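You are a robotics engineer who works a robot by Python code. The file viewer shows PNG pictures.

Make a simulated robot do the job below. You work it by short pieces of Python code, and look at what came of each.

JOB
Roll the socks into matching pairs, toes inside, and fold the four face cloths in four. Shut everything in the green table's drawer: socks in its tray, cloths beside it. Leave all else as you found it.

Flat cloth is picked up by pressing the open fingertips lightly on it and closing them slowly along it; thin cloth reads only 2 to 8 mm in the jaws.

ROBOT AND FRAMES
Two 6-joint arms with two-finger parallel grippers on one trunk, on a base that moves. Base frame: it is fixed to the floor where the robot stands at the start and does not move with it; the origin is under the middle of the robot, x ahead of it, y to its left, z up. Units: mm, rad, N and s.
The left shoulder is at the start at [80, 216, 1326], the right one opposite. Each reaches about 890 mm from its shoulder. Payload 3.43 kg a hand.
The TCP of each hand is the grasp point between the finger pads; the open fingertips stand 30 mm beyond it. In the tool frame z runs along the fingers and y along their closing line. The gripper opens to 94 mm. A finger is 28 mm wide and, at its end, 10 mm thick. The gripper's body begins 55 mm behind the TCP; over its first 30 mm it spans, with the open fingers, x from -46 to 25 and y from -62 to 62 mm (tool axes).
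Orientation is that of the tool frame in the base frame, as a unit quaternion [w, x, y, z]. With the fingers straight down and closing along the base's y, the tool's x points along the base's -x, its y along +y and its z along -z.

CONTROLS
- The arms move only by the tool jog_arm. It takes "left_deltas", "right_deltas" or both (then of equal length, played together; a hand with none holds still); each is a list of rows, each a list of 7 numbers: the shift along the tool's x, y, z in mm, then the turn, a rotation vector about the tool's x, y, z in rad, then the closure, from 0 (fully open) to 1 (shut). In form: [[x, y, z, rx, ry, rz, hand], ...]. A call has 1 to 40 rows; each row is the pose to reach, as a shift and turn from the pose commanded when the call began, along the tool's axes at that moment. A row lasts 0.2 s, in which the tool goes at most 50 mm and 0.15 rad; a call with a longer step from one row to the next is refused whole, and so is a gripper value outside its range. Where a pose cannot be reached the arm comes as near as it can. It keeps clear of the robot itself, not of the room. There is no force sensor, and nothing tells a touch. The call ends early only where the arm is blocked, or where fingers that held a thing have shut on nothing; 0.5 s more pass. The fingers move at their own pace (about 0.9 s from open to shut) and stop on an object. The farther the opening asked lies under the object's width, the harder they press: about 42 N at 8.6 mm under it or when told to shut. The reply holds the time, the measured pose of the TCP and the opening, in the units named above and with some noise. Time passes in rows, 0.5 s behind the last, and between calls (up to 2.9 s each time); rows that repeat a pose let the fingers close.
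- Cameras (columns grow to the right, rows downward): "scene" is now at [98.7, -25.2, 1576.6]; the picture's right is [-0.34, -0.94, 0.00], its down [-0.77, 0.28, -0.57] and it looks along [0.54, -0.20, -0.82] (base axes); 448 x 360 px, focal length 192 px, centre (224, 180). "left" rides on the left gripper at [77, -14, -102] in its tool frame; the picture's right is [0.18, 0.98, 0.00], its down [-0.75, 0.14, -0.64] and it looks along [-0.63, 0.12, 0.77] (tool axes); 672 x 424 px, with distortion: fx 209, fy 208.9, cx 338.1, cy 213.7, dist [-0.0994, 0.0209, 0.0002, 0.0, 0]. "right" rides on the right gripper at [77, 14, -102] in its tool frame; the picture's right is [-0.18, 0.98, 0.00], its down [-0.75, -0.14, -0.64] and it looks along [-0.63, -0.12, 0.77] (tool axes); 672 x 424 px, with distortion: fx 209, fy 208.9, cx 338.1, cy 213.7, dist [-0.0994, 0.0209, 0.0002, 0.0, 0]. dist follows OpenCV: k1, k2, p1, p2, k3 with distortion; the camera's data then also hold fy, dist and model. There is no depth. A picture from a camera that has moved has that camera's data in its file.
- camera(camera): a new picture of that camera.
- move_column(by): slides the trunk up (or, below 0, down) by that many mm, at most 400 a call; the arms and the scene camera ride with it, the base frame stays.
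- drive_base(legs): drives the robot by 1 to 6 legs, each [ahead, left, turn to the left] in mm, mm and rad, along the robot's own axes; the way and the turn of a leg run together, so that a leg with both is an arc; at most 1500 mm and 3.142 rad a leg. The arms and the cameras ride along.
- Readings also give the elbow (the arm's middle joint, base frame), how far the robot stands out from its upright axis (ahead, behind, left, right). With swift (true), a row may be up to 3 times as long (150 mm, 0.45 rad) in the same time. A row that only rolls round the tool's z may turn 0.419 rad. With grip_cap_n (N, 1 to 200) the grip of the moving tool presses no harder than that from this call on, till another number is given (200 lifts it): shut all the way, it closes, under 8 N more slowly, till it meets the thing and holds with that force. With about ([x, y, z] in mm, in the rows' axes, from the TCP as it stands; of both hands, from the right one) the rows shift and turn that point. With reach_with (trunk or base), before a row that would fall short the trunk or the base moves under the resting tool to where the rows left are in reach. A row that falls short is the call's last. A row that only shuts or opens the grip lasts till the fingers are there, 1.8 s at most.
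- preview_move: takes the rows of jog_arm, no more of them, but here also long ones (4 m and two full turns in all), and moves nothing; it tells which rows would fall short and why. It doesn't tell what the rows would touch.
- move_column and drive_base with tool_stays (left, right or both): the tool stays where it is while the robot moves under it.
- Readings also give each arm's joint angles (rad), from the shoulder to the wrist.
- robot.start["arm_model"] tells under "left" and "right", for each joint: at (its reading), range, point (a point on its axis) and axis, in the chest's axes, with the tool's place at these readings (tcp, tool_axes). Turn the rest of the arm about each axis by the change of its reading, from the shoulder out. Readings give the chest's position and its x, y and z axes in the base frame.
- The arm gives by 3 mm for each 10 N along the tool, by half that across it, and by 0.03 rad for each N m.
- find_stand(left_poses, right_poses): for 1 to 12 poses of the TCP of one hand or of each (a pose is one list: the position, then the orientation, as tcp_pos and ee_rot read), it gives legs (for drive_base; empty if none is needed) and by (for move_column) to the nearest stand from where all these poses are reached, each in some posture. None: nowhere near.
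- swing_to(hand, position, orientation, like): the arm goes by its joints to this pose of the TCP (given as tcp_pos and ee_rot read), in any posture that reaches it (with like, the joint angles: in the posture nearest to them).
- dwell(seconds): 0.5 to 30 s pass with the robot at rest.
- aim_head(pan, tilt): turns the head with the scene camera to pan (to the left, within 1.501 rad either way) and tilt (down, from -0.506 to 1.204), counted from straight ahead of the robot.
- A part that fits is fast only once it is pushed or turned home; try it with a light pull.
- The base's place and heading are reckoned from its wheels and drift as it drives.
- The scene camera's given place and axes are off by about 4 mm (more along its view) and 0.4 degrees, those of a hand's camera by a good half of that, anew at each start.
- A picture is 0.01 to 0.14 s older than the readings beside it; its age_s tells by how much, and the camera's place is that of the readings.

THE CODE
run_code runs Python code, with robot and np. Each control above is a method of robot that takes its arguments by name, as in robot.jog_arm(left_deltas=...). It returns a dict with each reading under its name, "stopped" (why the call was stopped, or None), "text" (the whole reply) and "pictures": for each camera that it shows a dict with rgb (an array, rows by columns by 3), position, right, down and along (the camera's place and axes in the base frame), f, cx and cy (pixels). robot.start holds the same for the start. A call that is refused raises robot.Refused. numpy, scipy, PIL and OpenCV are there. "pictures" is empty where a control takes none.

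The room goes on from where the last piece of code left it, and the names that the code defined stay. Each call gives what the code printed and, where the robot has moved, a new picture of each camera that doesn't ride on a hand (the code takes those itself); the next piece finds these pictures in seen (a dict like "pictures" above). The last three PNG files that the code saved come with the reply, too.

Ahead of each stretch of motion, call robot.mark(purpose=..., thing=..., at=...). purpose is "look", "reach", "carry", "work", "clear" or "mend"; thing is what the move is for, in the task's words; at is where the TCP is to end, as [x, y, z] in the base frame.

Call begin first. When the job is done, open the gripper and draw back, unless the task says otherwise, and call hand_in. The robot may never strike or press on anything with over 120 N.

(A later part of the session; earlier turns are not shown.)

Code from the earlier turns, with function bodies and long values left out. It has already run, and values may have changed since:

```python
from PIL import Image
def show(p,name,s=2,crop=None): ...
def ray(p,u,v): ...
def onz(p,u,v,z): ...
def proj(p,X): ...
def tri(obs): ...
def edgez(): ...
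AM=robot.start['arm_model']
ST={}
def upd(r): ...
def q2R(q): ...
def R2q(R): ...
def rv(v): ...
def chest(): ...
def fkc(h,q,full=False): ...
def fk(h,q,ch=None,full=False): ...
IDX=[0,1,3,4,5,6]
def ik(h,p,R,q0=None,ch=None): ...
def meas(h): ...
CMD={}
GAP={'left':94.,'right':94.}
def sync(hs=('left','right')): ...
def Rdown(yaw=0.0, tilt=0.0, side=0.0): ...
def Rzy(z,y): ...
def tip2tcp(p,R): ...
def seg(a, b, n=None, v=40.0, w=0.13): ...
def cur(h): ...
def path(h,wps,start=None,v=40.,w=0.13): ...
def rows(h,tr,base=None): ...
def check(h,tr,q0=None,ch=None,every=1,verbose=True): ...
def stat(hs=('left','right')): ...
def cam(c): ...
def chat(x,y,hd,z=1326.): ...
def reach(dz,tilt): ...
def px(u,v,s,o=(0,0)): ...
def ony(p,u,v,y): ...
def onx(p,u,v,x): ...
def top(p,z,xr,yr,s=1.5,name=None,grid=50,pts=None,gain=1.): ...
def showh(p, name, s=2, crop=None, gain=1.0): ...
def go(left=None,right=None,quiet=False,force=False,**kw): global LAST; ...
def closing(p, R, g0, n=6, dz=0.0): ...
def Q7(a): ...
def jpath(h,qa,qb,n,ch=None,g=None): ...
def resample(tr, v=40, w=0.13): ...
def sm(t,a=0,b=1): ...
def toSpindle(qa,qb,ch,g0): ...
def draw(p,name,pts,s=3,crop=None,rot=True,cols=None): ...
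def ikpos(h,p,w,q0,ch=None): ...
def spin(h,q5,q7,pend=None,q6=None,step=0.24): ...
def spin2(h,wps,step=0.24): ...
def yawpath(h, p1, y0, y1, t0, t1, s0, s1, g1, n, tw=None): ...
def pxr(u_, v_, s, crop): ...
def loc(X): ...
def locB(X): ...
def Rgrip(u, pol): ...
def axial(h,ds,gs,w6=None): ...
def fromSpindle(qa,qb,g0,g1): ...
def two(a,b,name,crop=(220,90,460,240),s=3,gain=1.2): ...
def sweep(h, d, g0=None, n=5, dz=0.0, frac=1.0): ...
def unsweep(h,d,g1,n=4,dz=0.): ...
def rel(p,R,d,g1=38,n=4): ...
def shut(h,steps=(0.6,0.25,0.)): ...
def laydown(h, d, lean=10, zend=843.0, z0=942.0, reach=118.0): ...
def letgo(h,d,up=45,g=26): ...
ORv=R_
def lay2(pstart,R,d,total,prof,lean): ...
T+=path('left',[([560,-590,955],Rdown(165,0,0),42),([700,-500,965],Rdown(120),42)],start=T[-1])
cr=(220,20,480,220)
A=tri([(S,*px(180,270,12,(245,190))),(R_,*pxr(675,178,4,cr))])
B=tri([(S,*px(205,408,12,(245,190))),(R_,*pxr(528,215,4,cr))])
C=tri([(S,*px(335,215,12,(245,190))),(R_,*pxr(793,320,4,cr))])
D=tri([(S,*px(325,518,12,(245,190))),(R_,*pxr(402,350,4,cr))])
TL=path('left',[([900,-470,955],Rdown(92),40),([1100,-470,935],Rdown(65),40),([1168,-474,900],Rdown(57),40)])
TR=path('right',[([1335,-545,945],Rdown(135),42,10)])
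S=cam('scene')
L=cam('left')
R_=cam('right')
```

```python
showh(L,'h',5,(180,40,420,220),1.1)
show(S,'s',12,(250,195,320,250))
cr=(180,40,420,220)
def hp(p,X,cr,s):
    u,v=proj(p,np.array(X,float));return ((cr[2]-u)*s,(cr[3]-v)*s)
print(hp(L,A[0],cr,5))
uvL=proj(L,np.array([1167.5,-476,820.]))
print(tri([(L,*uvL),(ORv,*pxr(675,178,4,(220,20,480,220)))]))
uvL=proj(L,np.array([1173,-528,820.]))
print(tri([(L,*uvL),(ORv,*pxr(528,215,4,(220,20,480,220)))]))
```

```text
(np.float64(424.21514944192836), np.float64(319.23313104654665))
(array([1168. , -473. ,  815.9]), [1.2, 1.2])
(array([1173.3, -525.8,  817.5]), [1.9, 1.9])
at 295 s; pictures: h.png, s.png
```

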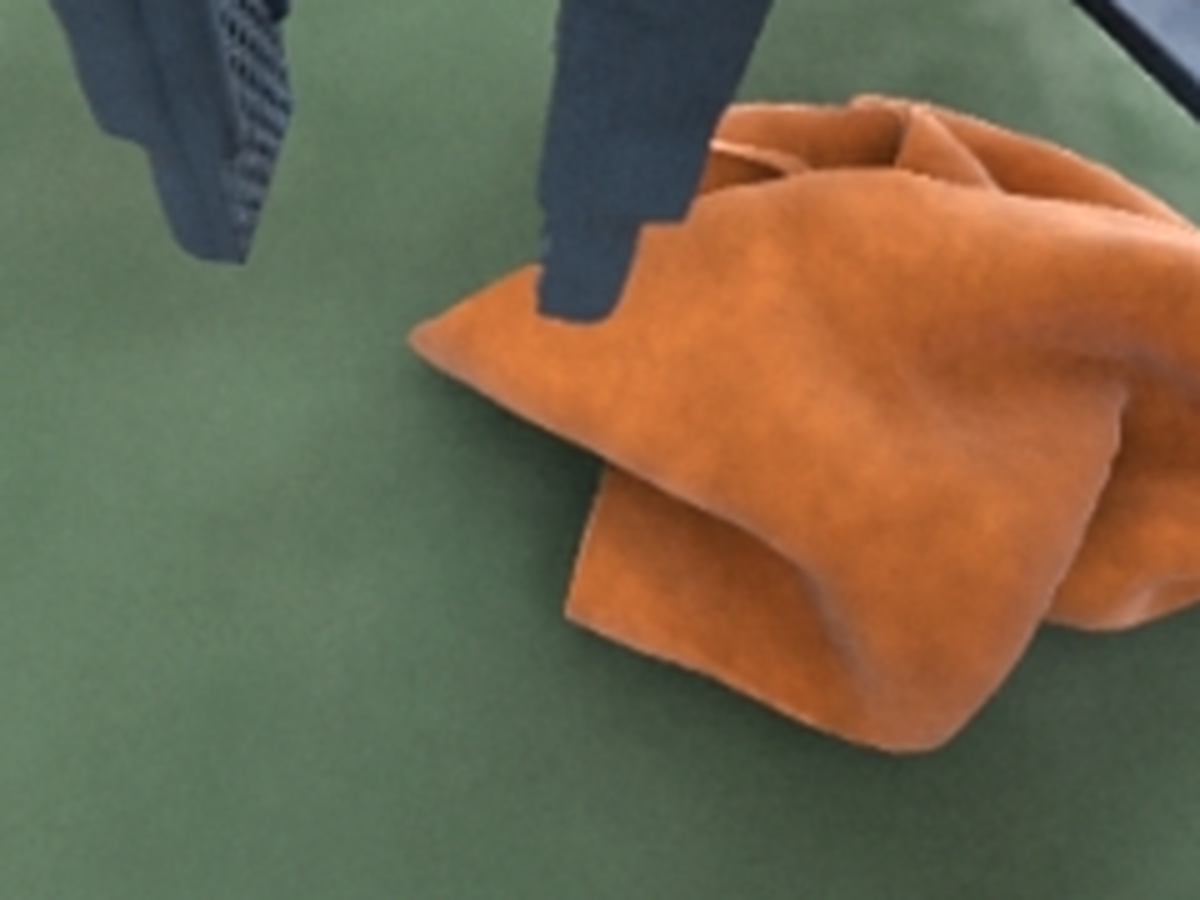

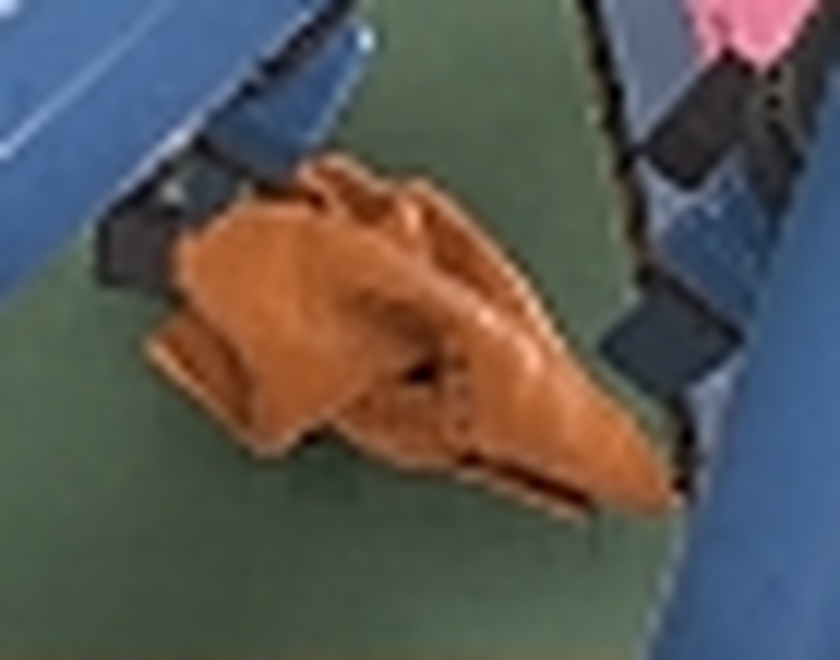

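```python
robot.mark(purpose='reach',thing='orange face cloth: its free corner',at=[1181,-533,832])
TL=path('left',[([1177,-520,880],Rdown(36),38,3),([1180,-533.5,858],Rdown(27),38,2)])
go(left=TL)
L=cam('left');R_=cam('right')
showh(L,'h',5,(220,60,460,240),1.1)
def tips(h,z=None):
    p,R=CMD[h];g=GAP[h];out=[]
    for sy in(-1,1):
        q=[p+R@np.array([sx*14,sy*(g/2+t),30.]) for sx,t in((-1,0),(1,0),(1,10),(-1,10))]
        if z is not None:
            for a in q:a[2]=z
        out+=q
    return out
top(L,817,(1130,1260),(-600,-460),7,'t',pts=tips('left'),gain=1.15)
top(R_,825,(1130,1260),(-600,-460),7,'t2',pts=tips('left'),gain=1.15)
```

```text
left [1179.3 -534.5  857.4] err [-0.7 -1.  -0.6] rot 0.004 gap 39.3 q [-0.958  0.354  1.19   0.    -1.546 -0.147]
t 296.6 chest [1006.1, -888.9, 1434.8]
at 297 s; pictures: scene, h.png, t.png, t2.png
```

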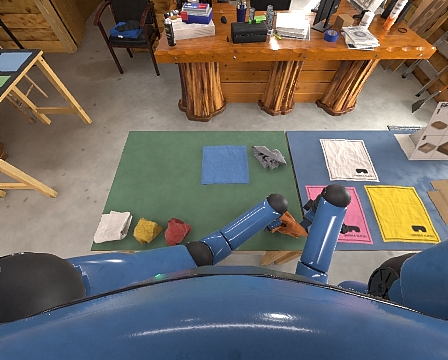

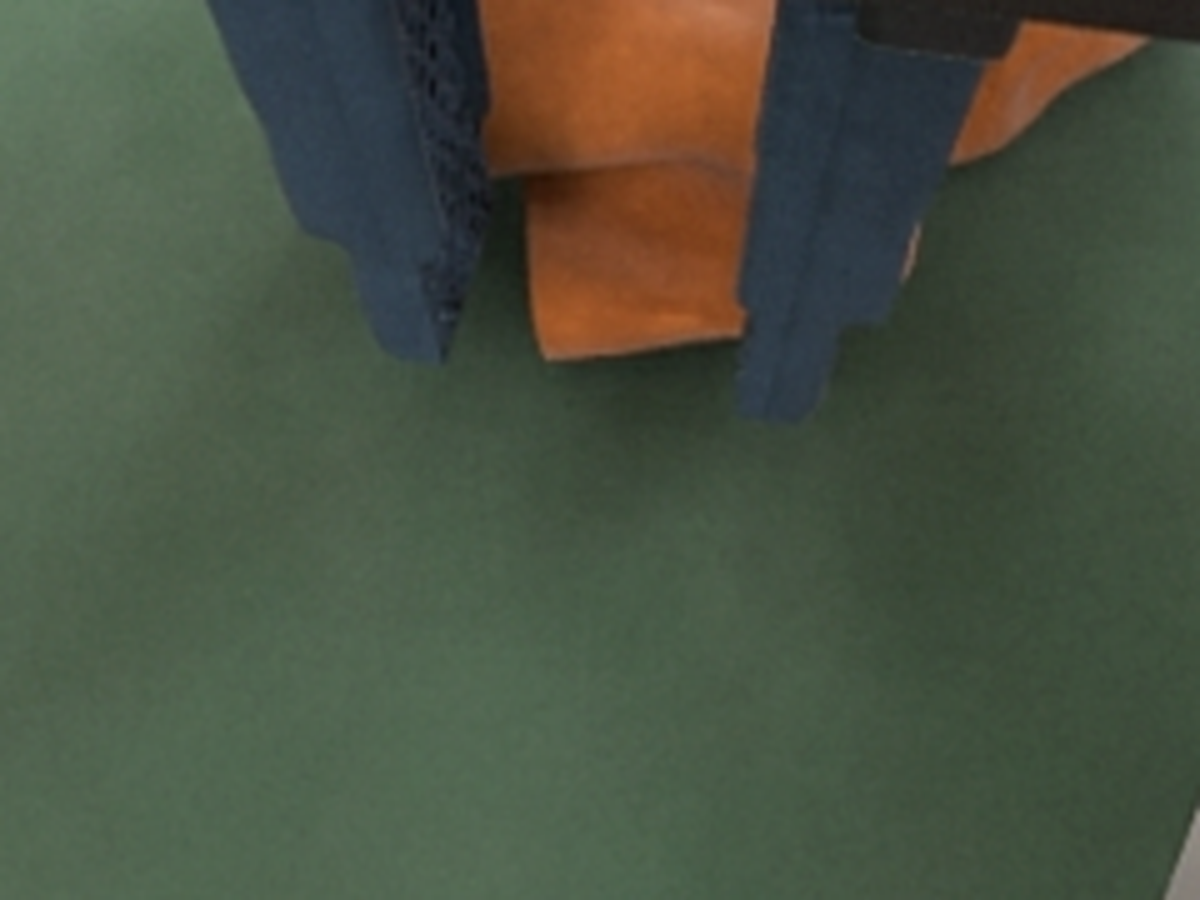

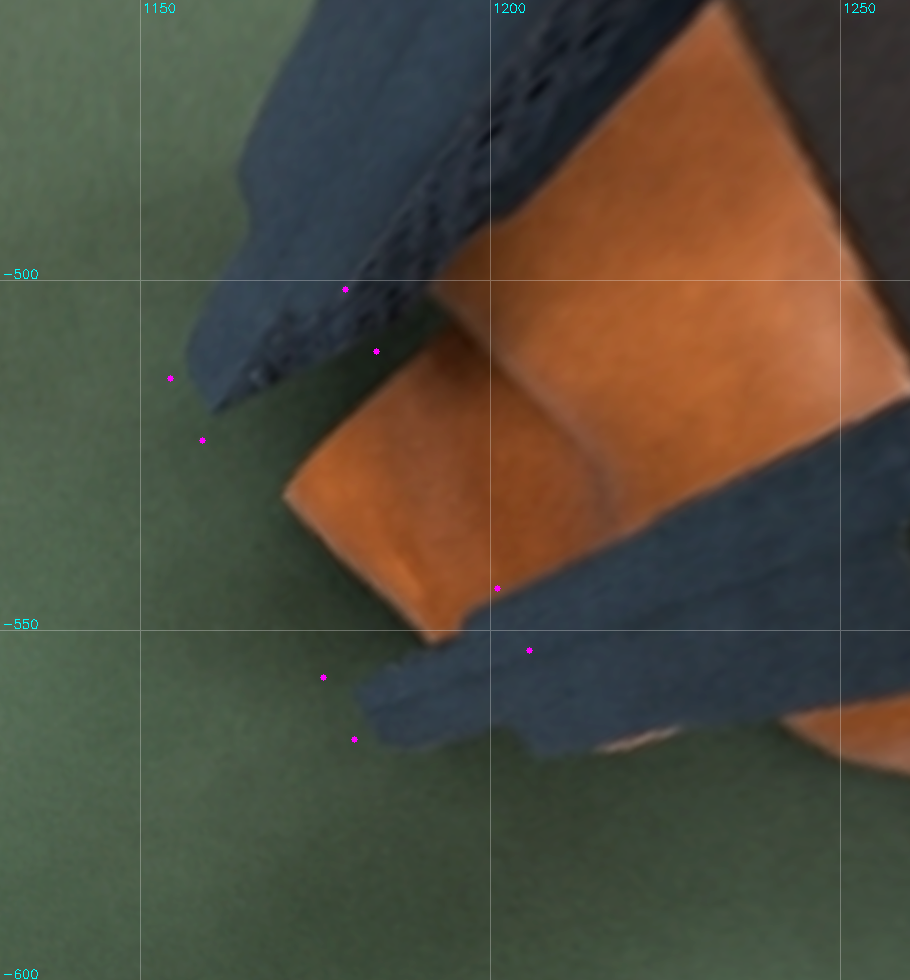

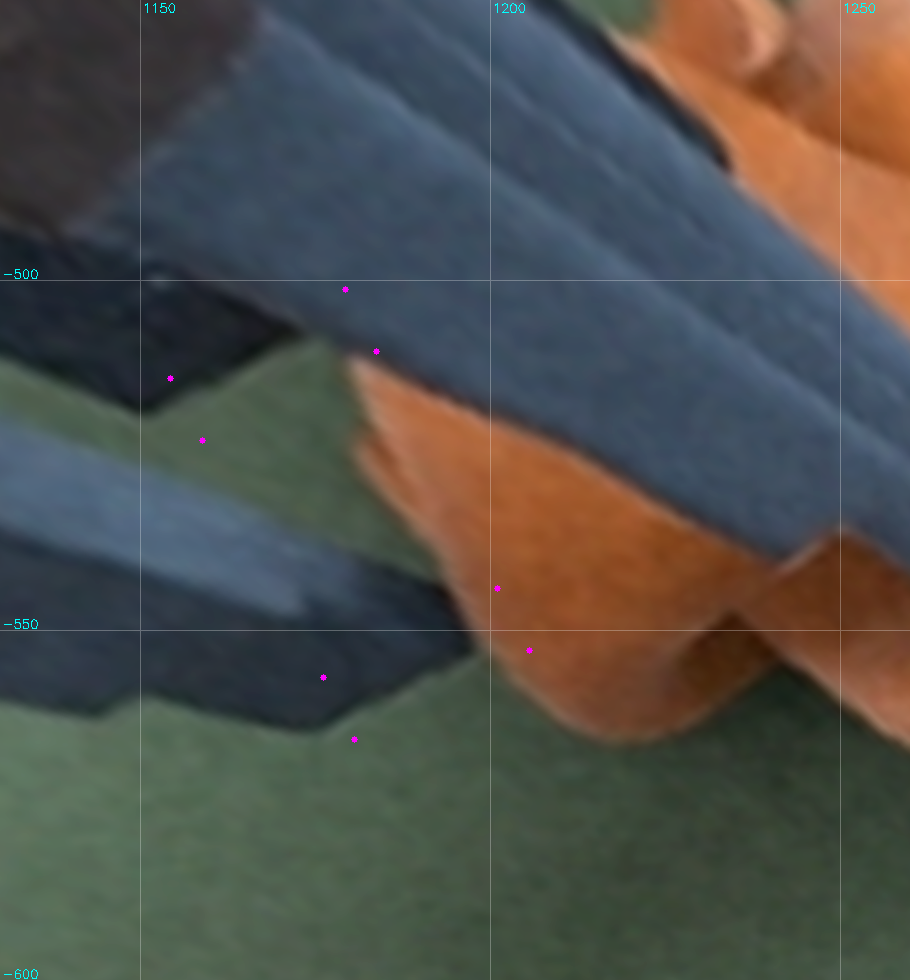

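```python
for h in('left','right'):
    print(h,[ (np.round(j['range'],2).tolist()) for j in robot.start['arm_model'][h]['joints']] if 'joints' in robot.start['arm_model'][h] else robot.start['arm_model'][h].keys())
T=path('left',[([1181.5,-534,842],Rdown(27),38,1),([1183.5,-533,832],Rdown(27),38,1),(None,None,None,1)])
go(left=T)
go(left=shut('left',(0.5,0.)))
L=cam('left');showh(L,'h',5,(220,60,460,240),1.1)
```

```text
left dict_keys(['at', 'range', 'point', 'axis', 'slides', 'tcp', 'tool_axes'])
right dict_keys(['at', 'range', 'point', 'axis', 'slides', 'tcp', 'tool_axes'])
left [1183.  -533.7  834.1] err [-0.5 -0.7  2.1] rot 0.008 gap 38.1 q [-0.958  0.379  1.079  0.007 -1.454 -0.147]
t 297.9 chest [1005.5, -889.4, 1434.8]
left [1184.9 -533.6  835.3] err [ 1.4 -0.6  3.3] rot 0.007 gap 6.6 q [-0.962  0.382  1.077  0.003 -1.454 -0.145]
t 304.3 chest [1006.0, -890.0, 1434.9]
at 304 s; pictures: scene, h.png
```

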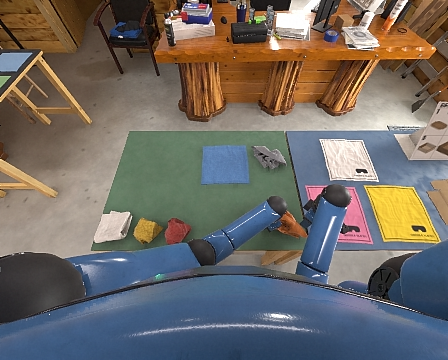

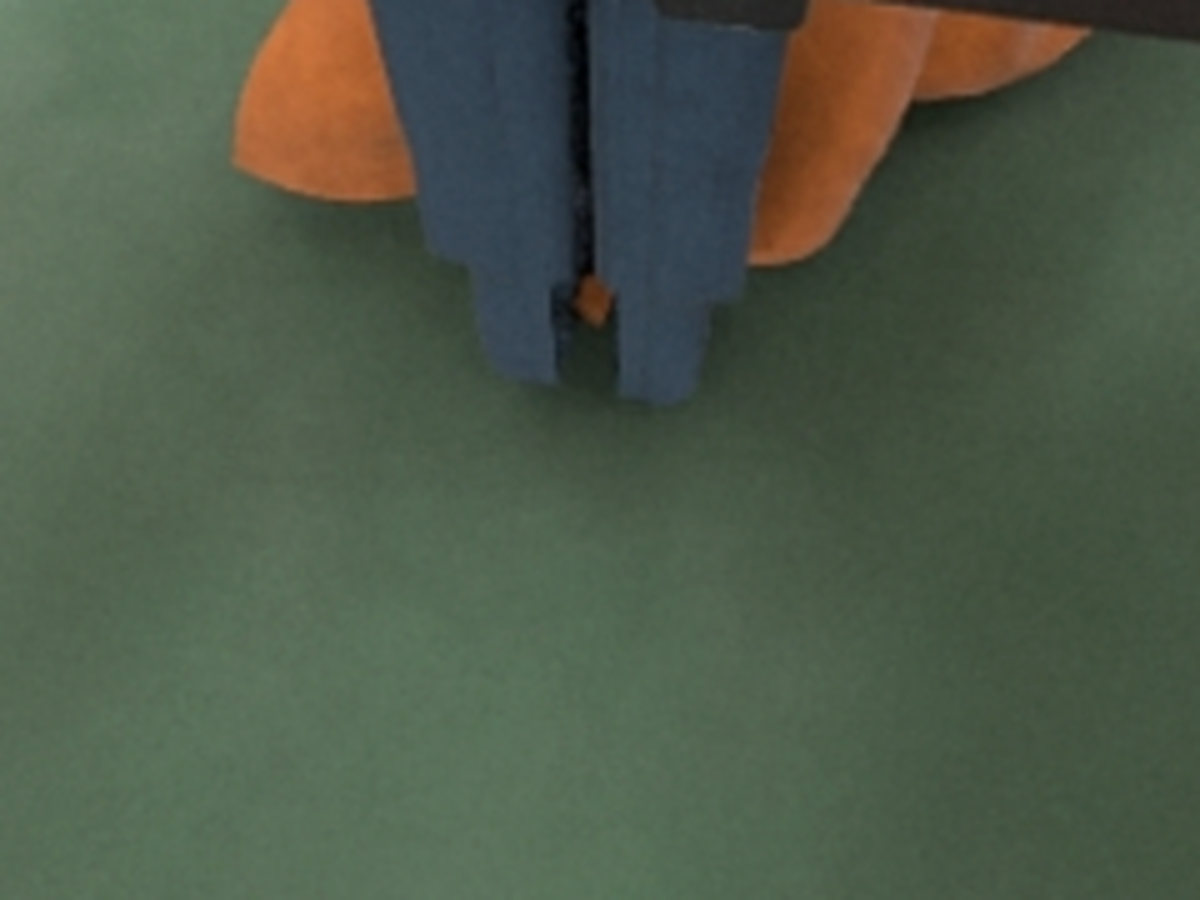

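```python
for h in('left','right'): print(h,np.round(np.array(AM[h]['range'])[IDX],2).tolist())
def tryp(h,p,R,seeds=None,ch=None):
    best=None
    for q0 in seeds or [ST[h+'_joint angles']]:
        q,e=ik(h,np.array(p,float),R,q0,ch)
        if best is None or e<best[1]: best=(q,e)
    return best
for pos in([1000,-450,1170],[1000,-380,1170],[1050,-400,1170],[950,-400,1170]):
  for yaw,tilt in((0,45),(0,70),(27,45),(27,60),(45,50),(60,60)):
    q,e=tryp('left',pos,Rdown(yaw,tilt));print(pos,yaw,tilt,round(e,1),q[IDX].round(2))
```

```text
left [[-1.87, 1.87], [-1.15, 2.16], [0.03, 2.57], [-2.86, 2.86], [-2.01, 2.01], [-3.0, 3.0]]
right [[-1.87, 1.87], [-1.15, 2.16], [0.03, 2.57], [-2.86, 2.86], [-2.01, 2.01], [-3.0, 3.0]]
[1000, -450, 1170] 0 45 7.4 [-0.18  0.25  2.17  0.9  -2.01 -0.81]
[1000, -450, 1170] 0 70 0.0 [-0.05  0.13  2.08  1.26 -1.74 -0.95]
[1000, -450, 1170] 27 45 0.0 [-0.27  0.14  2.36  0.58 -1.86 -0.48]
[1000, -450, 1170] 27 60 0.0 [-0.19 -0.    2.37  0.76 -1.56 -0.59]
[1000, -450, 1170] 45 50 0.0 [-0.38  0.02  2.46  0.31 -1.65 -0.25]
[1000, -450, 1170] 60 60 0.0 [-0.53 -0.12  2.49 -0.01 -1.32  0.  ]
[1000, -380, 1170] 0 45 0.0 [-0.15  0.42  1.92  0.88 -2.   -0.89]
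[1000, -380, 1170] 0 70 0.0 [-0.04  0.3   1.84  1.25 -1.72 -1.02]
[1000, -380, 1170] 27 45 0.0 [-0.22  0.29  2.14  0.6  -1.82 -0.55]
[1000, -380, 1170] 27 60 0.0 [-0.15  0.16  2.15  0.78 -1.54 -0.64]
[1000, -380, 1170] 45 50 0.0 [-0.3   0.18  2.26  0.37 -1.62 -0.31]
[1000, -380, 1170] 60 60 0.0 [-0.42  0.04  2.31  0.1  -1.31 -0.08]
[1050, -400, 1170] 0 45 0.0 [-0.28  0.4   1.95  0.82 -1.95 -0.82]
[1050, -400, 1170] 0 70 0.0 [-0.17  0.27  1.89  1.19 -1.63 -0.97]
[1050, -400, 1170] 27 45 0.0 [-0.37  0.28  2.16  0.51 -1.77 -0.46]
[1050, -400, 1170] 27 60 0.0 [-0.3   0.14  2.18  0.67 -1.47 -0.55]
[1050, -400, 1170] 45 50 0.0 [-0.46  0.18  2.26  0.25 -1.59 -0.21]
[1050, -400, 1170] 60 60 0.0 [-0.59  0.06  2.3  -0.06 -1.31  0.05]
[950, -400, 1170] 0 45 15.6 [-0.03  0.33  2.03  0.95 -2.01 -0.94]
[950, -400, 1170] 0 70 0.0 [ 0.08  0.26  1.91  1.32 -1.83 -1.03]
[950, -400, 1170] 27 45 0.0 [-0.09  0.23  2.23  0.68 -1.89 -0.59]
[950, -400, 1170] 27 60 0.0 [-0.01  0.11  2.23  0.88 -1.63 -0.7 ]
[950, -400, 1170] 45 50 0.0 [-0.16  0.1   2.35  0.47 -1.68 -0.38]
[950, -400, 1170] 60 60 0.0 [-0.27 -0.05  2.42  0.22 -1.34 -0.18]
at 304 s; pictures: none, as the robot has not moved
```

```python
robot.mark(purpose='work',thing='orange face cloth: lift by a corner to open it',at=[1020,-400,1180])
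TL=path('left',[([1172,-530,870],Rdown(27),0,1),([1135,-505,960],Rdown(26,10),0),([1075,-450,1080],Rdown(23,32),0),([1020,-400,1180],Rdown(20,50),0)])
n=len(TL);print(n)
TR=[cur('right')]*5+path('right',[([1250,-440,955],Rdown(165,40),70,n-5)])
go(left=TL,right=TR)
S=cam('scene');R_=cam('right');L=cam('left')
show(S,'s',6,(170,90,330,250))
showh(R_,'h',2,None,1.15)
showh(L,'h2',2,None,1.1)
```

```text
12
left [1019.7 -400.5 1179.5] err [-0.3 -0.5 -0.5] rot 0.003 gap 6.3 q [-0.23   0.265  2.169  0.716 -1.792 -0.592]
right [1249.4 -440.4  954.8] err [-0.6 -0.4 -0.2] rot 0.003 gap 69.9 q [ 0.438  0.037  1.768  0.723 -1.861 -1.546]
t 307.3 chest [1006.3, -889.0, 1434.8]
at 309 s; pictures: scene, s.png, h.png, h2.png
```

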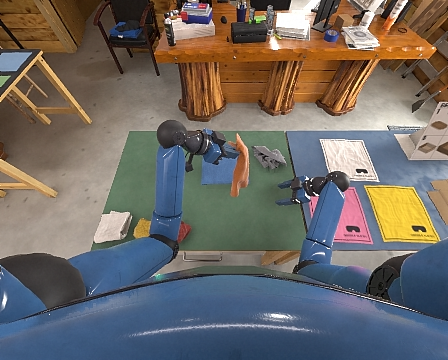

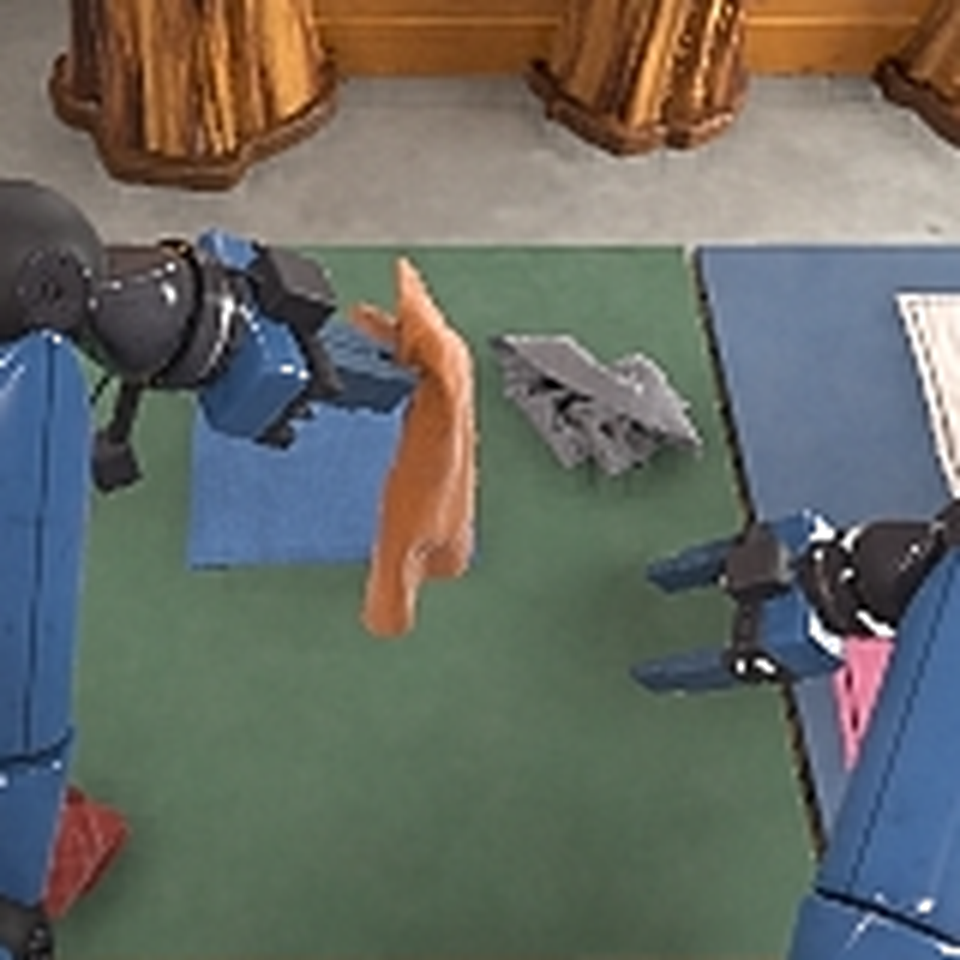

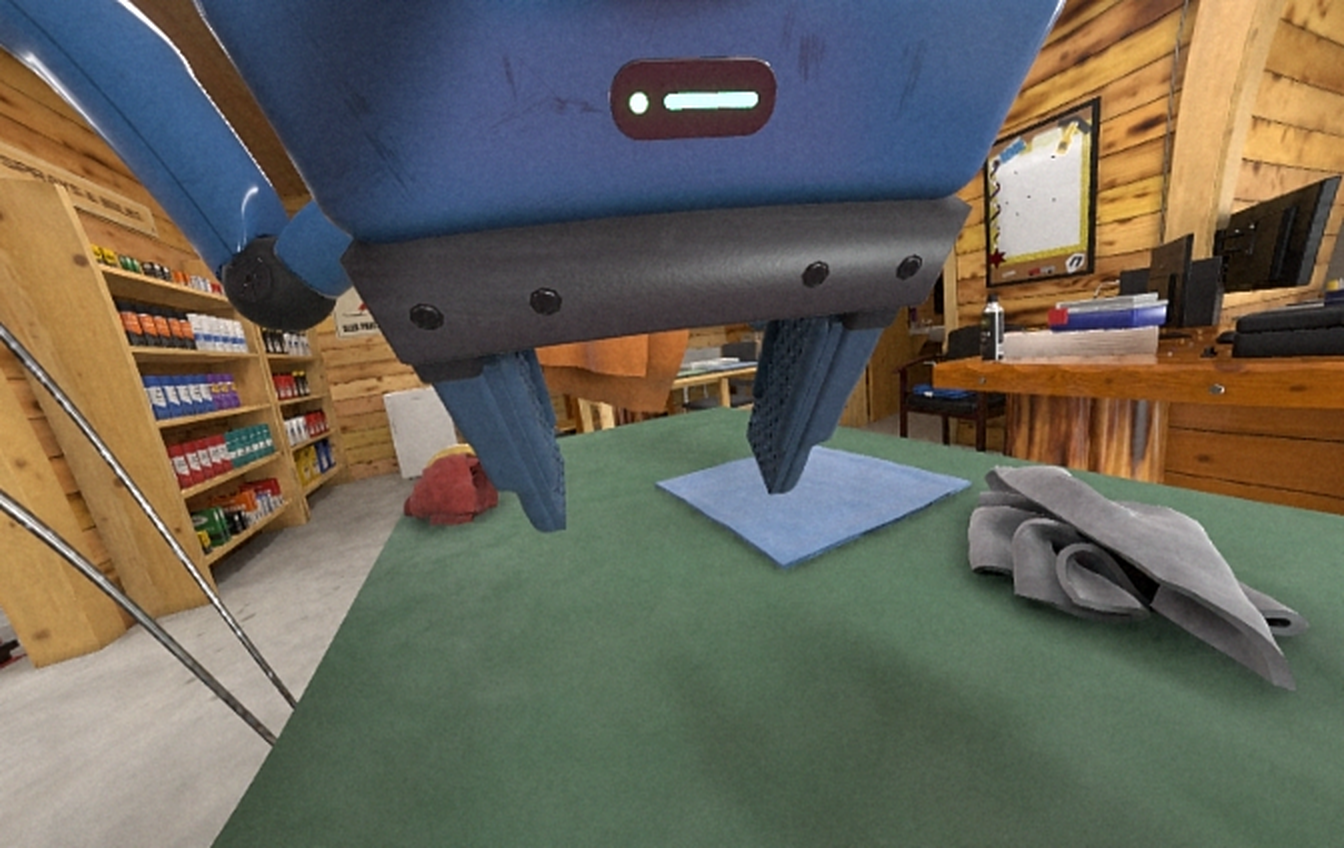

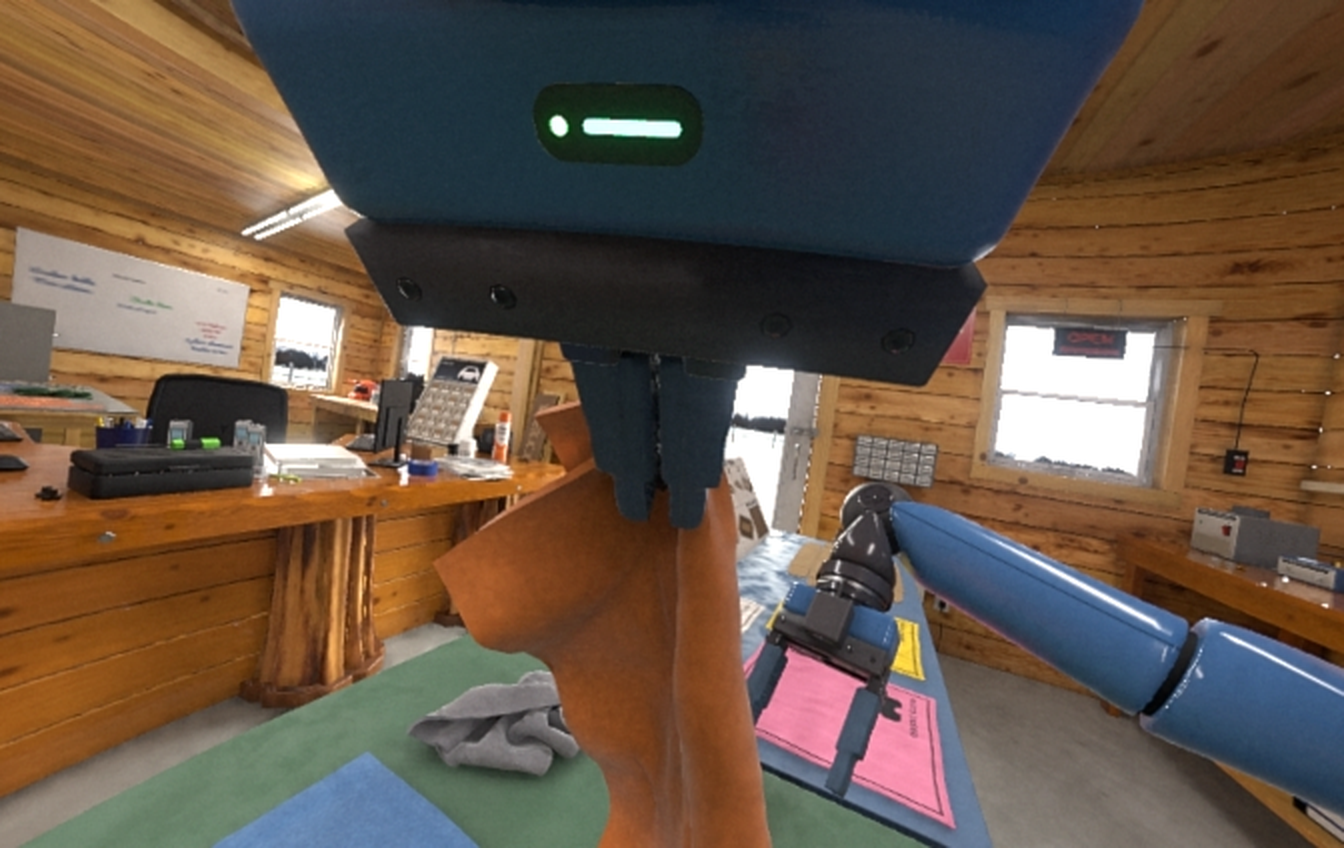

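```python
S2=cam('scene');R2=cam('right');L2=cam('left')
show(S2,'s',12,(210,125,270,205))
showh(L2,'h2',4,(250,0,490,250),1.7)
showh(R2,'h',8,(300,195,420,270),1.4)
```

```text
at 312 s; pictures: s.png, h2.png, h.png
```

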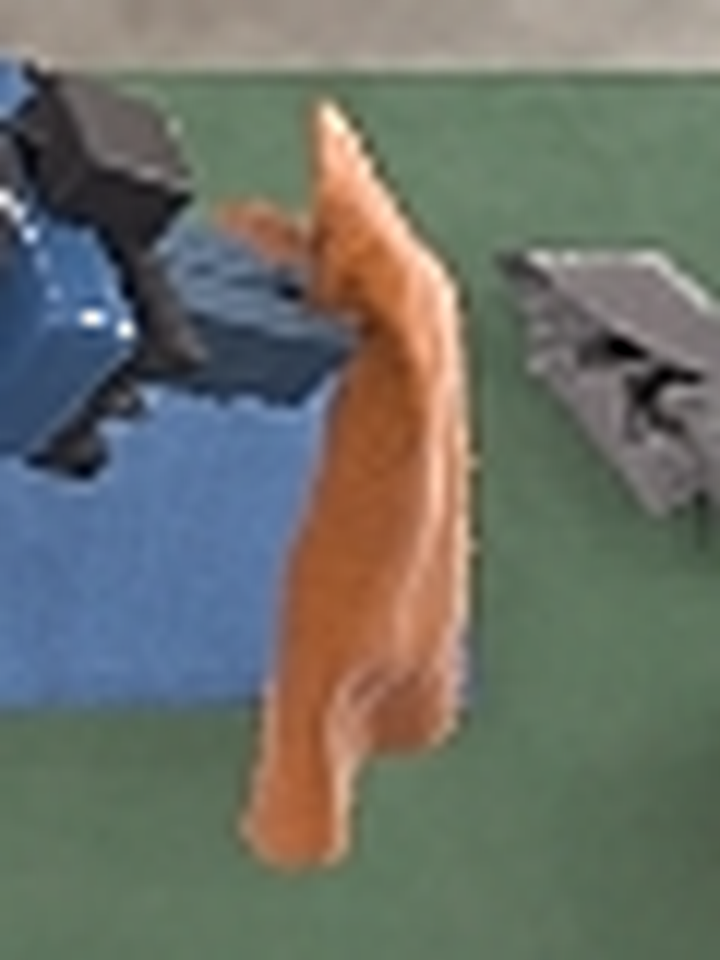

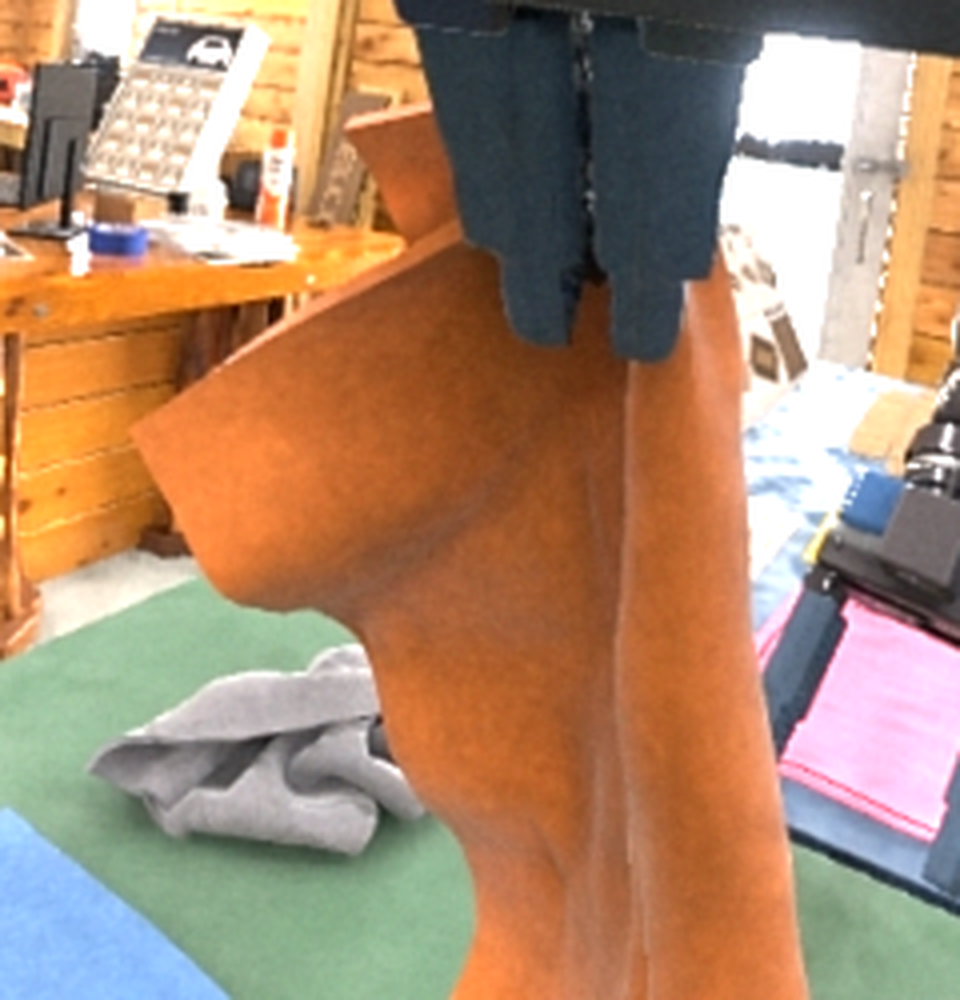

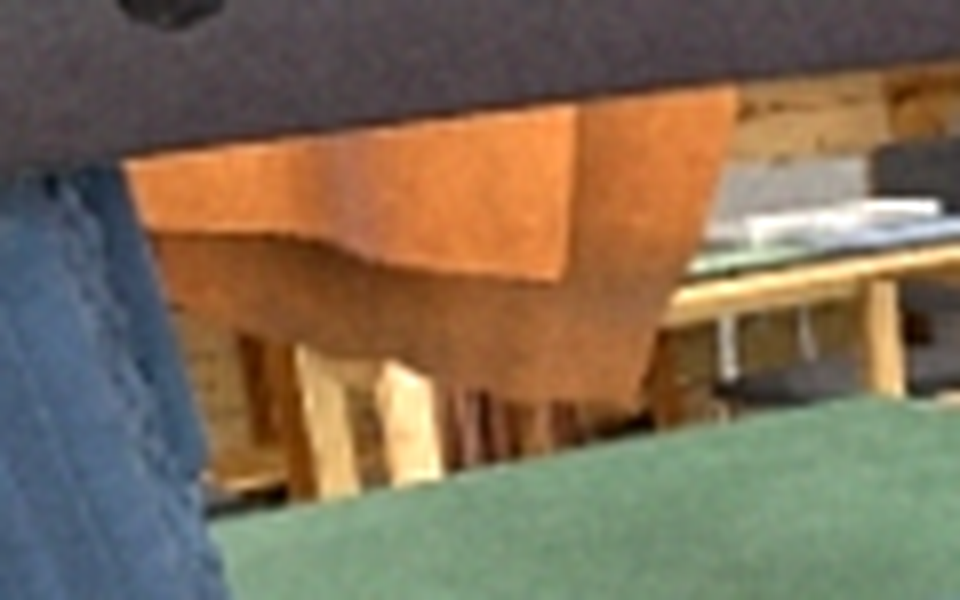

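```python
cs=(210,125);cl=(250,0,490,250);crr=(300,195,420,270)
for s_ in((325,100),(218,210)):
    for l_ in((133,430),(345,125)):
        print(s_,l_,tri([(S2,*px(*s_,12,cs)),(L2,*pxr(*l_,4,cl))]))
p,R=CMD['left'];tip=p+R[:,2]*25;print('tip',tip.round(),[round(v,1) for v in np.array(proj(S2,tip))*12-np.array(cs)*12])
for r_ in((565,280),(642,402)):
    o,d=ray(R2,*pxr(*r_,8,crr))
    for x in(1020,1040,1060,1080):
        q=o+d*(x-o[0])/d[0];print(r_,q.round(),np.round(np.linalg.norm(q-tip)),((np.array(proj(S2,q))-cs)*12).round())
print(L2['position'],S2['position'],R2['position'])
```

```text
(325, 100) (133, 430) (array([1059.1, -229.3, 1079.2]), [5.7, 5.7])
(325, 100) (345, 125) (array([1048.1, -318.2, 1179.6]), [0.4, 0.4])
(218, 210) (133, 430) (array([1018.2, -296.1, 1106.8]), [0.0, 0.0])
(218, 210) (345, 125) (array([1014.7, -355.4, 1179.3]), [3.3, 3.3])
tip [1038. -393. 1164.] [np.float64(288.8), np.float64(336.5)]
(565, 280) [1020. -363.  955.] 212.0 [212. 624.]
(565, 280) [1040. -370.  956.] 209.0 [267. 639.]
(565, 280) [1060. -377.  958.] 208.0 [323. 654.]
(565, 280) [1080. -384.  960.] 209.0 [380. 669.]
(642, 402) [1020. -348.  925.] 244.0 [210. 631.]
(642, 402) [1040. -356.  928.] 239.0 [263. 645.]
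(642, 402) [1060. -364.  932.] 235.0 [318. 659.]
(642, 402) [1080. -372.  935.] 234.0 [373. 673.]
[ 904.9 -459.  1186.3] [1005.7 -791.8 1679.1] [1365.3 -486.6  983.6]
at 312 s; pictures: none, as the robot has not moved
```

```python
o,d=ray(S2,*px(300,865,12,cs));print([(o+d*(z-o[2])/d[2]).round() for z in(900,920,940)])
robot.mark(purpose='work',thing='orange face cloth: trail it onto the table to free two corners',at=[1205,-520,850])
d=np.array([np.cos(np.radians(-22)),np.sin(np.radians(-22)),0]);P0=np.array([940.,-413,0])
def pt(s,z): q=P0+d*s;q[2]=z;return q
TL=path('left',[([968,-404,1115],Rdown(12,48),0),(pt(0,1068),Rdown(5,45),0),(pt(25,1042),Rdown(2,41),0),(pt(65,1022),Rdown(0,36),0),(pt(110,1000),Rdown(-2,30),0),(pt(155,972),Rdown(-3,23),0),(pt(200,940),Rdown(-4,16),0),(pt(238,905),Rdown(-5,9),0),(pt(268,872),Rdown(-5,3),0),(pt(286,850),Rdown(-5,0),0)])
n=len(TL)
TR=path('right',[([1370,-380,965],Rdown(170,10),42,8)])
check('left',TL);check('right',TR);print(TL[-1][0])
```

```text
[array([1051., -432.,  900.]), array([1050., -441.,  920.]), array([1049., -450.,  940.])]
left n 19 maxerr 0.0 at 18 min [-0.96  0.13  1.    0.   -1.88 -1.15] max [-0.02  0.46  2.14  0.83 -1.46 -0.69] end [-0.96  0.46  1.    0.   -1.46 -0.7 ] maxstep 0.19
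right n 8 maxerr 0.0 at 7 min [ 0.41  0.08  1.58  0.18 -1.94 -1.75] max [ 0.44  0.32  1.75  0.66 -1.88 -1.56] end [ 0.41  0.32  1.58  0.18 -1.93 -1.75] maxstep 0.07
[1205.175 -520.137  850.   ]
at 312 s; pictures: none, as the robot has not moved
```

```python
d=np.array([np.cos(np.radians(-12)),np.sin(np.radians(-12)),0]);P0=np.array([930.,-455,0])
TL=path('left',[([962,-435,1112],Rdown(14,48),0),(pt(0,1068),Rdown(10,45),0),(pt(25,1042),Rdown(7,41),0),(pt(65,1022),Rdown(5,36),0),(pt(110,1000),Rdown(5,30),0),(pt(155,972),Rdown(5,23),0),(pt(200,940),Rdown(5,16),0),(pt(238,905),Rdown(5,9),0),(pt(268,872),Rdown(5,3),0),(pt(286,850),Rdown(5,0),0)])
TR=path('right',[([1350,-370,965],Rdown(170,10),42,8)])
go(left=TL,right=TR)
S=cam('scene');R_=cam('right');L=cam('left')
top(S,812,(880,1380),(-640,-280),2.4,'t')
showh(R_,'h',2,None,1.15)
showh(L,'h2',2,None,1.1)
```

```text
left [1208.9 -515.6  849.7] err [-0.9 -1.1 -0.3] rot 0.002 gap 6.3 q [-0.962  0.485  0.958 -0.002 -1.445 -0.522]
right [1348.4 -370.   964.3] err [-1.6  0.  -0.7] rot 0.006 gap 41.4 q [ 0.361  0.319  1.569  0.182 -1.916 -1.691]
t 316.0 chest [1005.7, -889.0, 1434.8]
at 316 s; pictures: scene, t.png, h.png, h2.png
```

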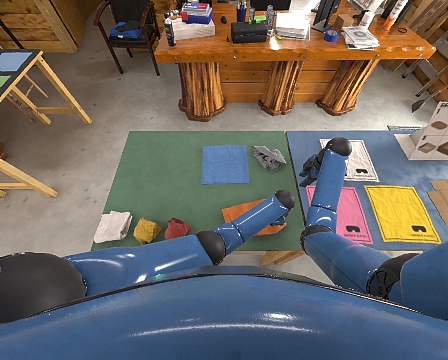

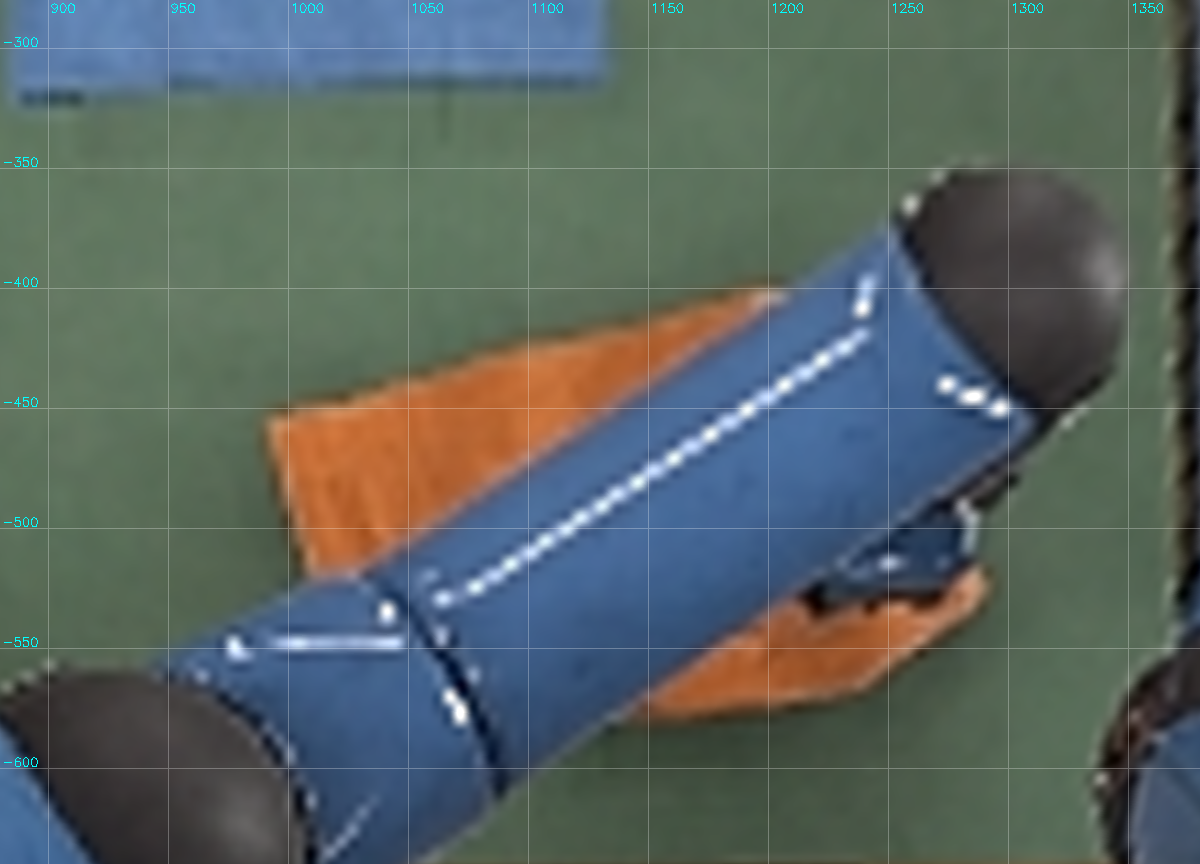

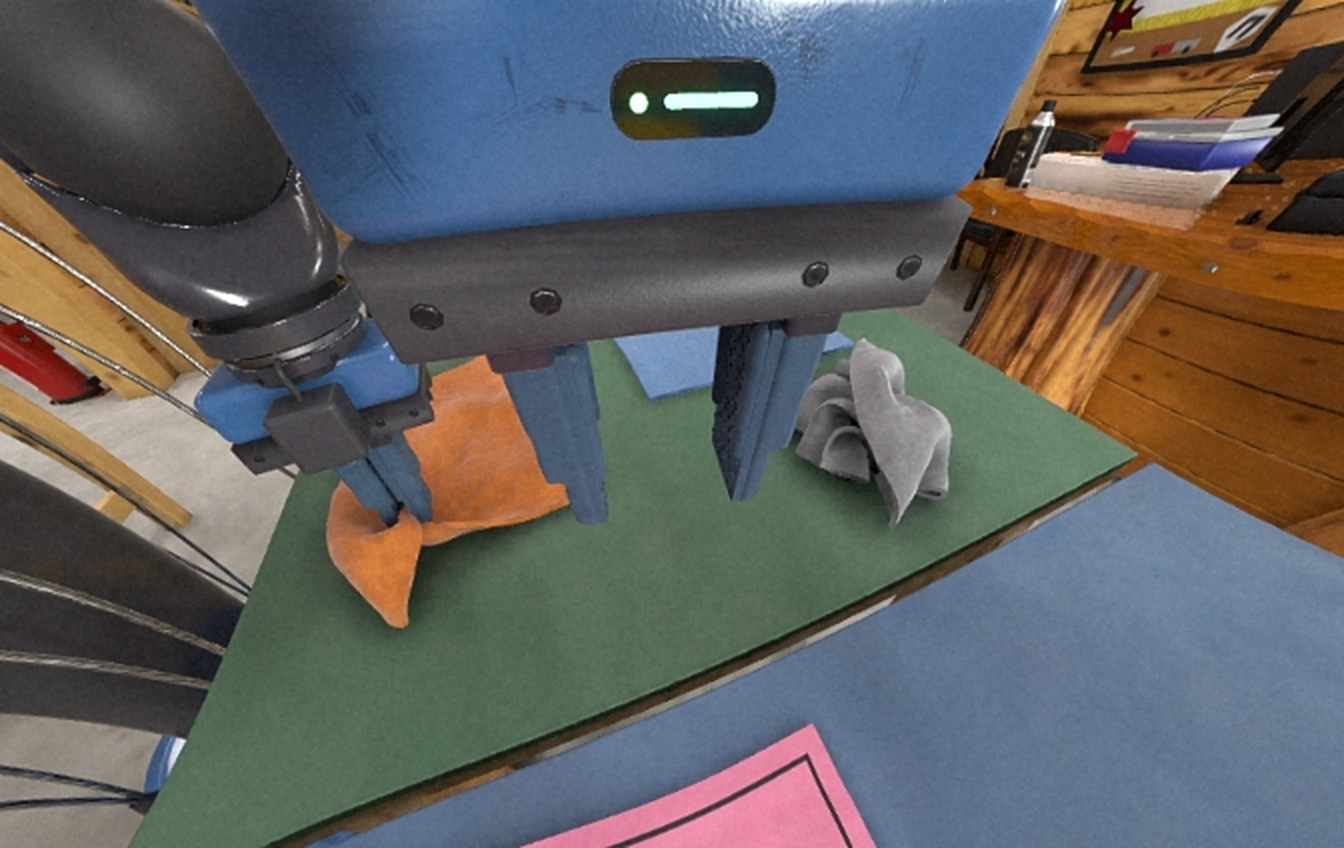

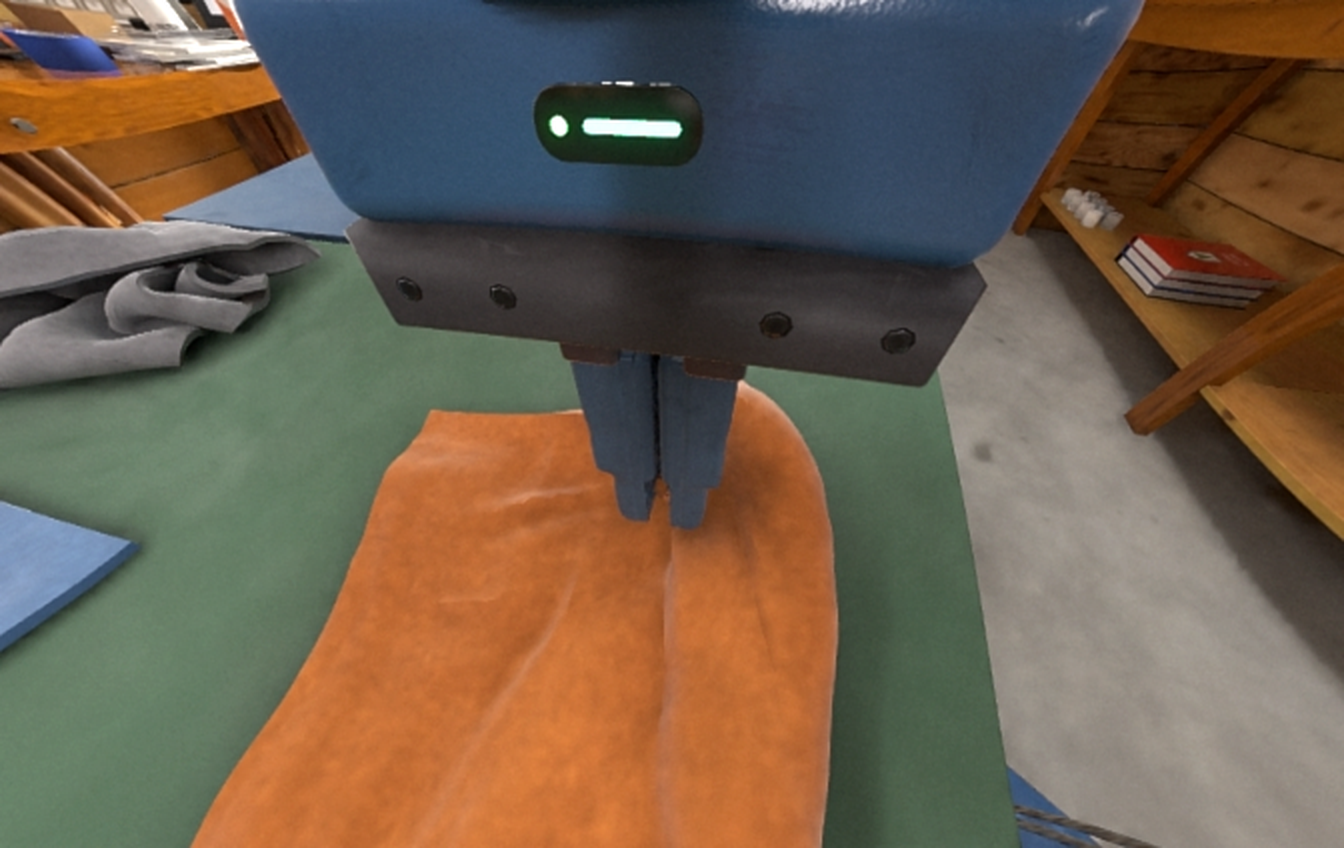

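```python
robot.mark(purpose='reach',thing='orange face cloth: two neighbouring corners',at=[1009,-460,832])
p,R=CMD['left']
TL=[(p+[0,0,4],R,16.),(p+[-1,0,14],R,30.),(p+[-6,2,40],R,36.)]
TL+=path('left',[([1150,-495,920],Rdown(8),36),([1040,-465,915],Rdown(13),36),([1009,-460,885],Rdown(13.7),36)],start=TL[-1])
n=len(TL)
TR=[cur('right')]*4+path('right',[([1250,-395,925],Rdown(190),36,n-6),([1219,-407,885],Rdown(193.7),36,2)])
go(left=TL,right=TR)
S=cam('scene');R_=cam('right');L=cam('left')
top(S,808,(940,1340),(-640,-340),2.4,'t')
a=top(L,808,(950,1080),(-530,-400),5,None,pts=tips('left'),gain=1.15);b=top(R_,808,(1150,1280),(-480,-350),5,None,pts=tips('right'),gain=1.15)
Image.fromarray(np.hstack([a,b])).save('t2.png')
two(L,R_,'h',crop=(180,20,500,240),s=2.4)
```

```text
left [1007.9 -460.8  884.1] err [-1.1 -0.8 -0.9] rot 0.005 gap 36.3 q [-0.559  0.152  1.557  0.003 -1.709 -0.777]
right [1217.7 -407.2  884.4] err [-1.3 -0.2 -0.6] rot 0.005 gap 35.4 q [-0.009  0.122  1.595 -0.003 -1.714 -1.801]
t 318.6 chest [1005.9, -889.0, 1434.8]
at 319 s; pictures: scene, t.png, t2.png, h.png
```

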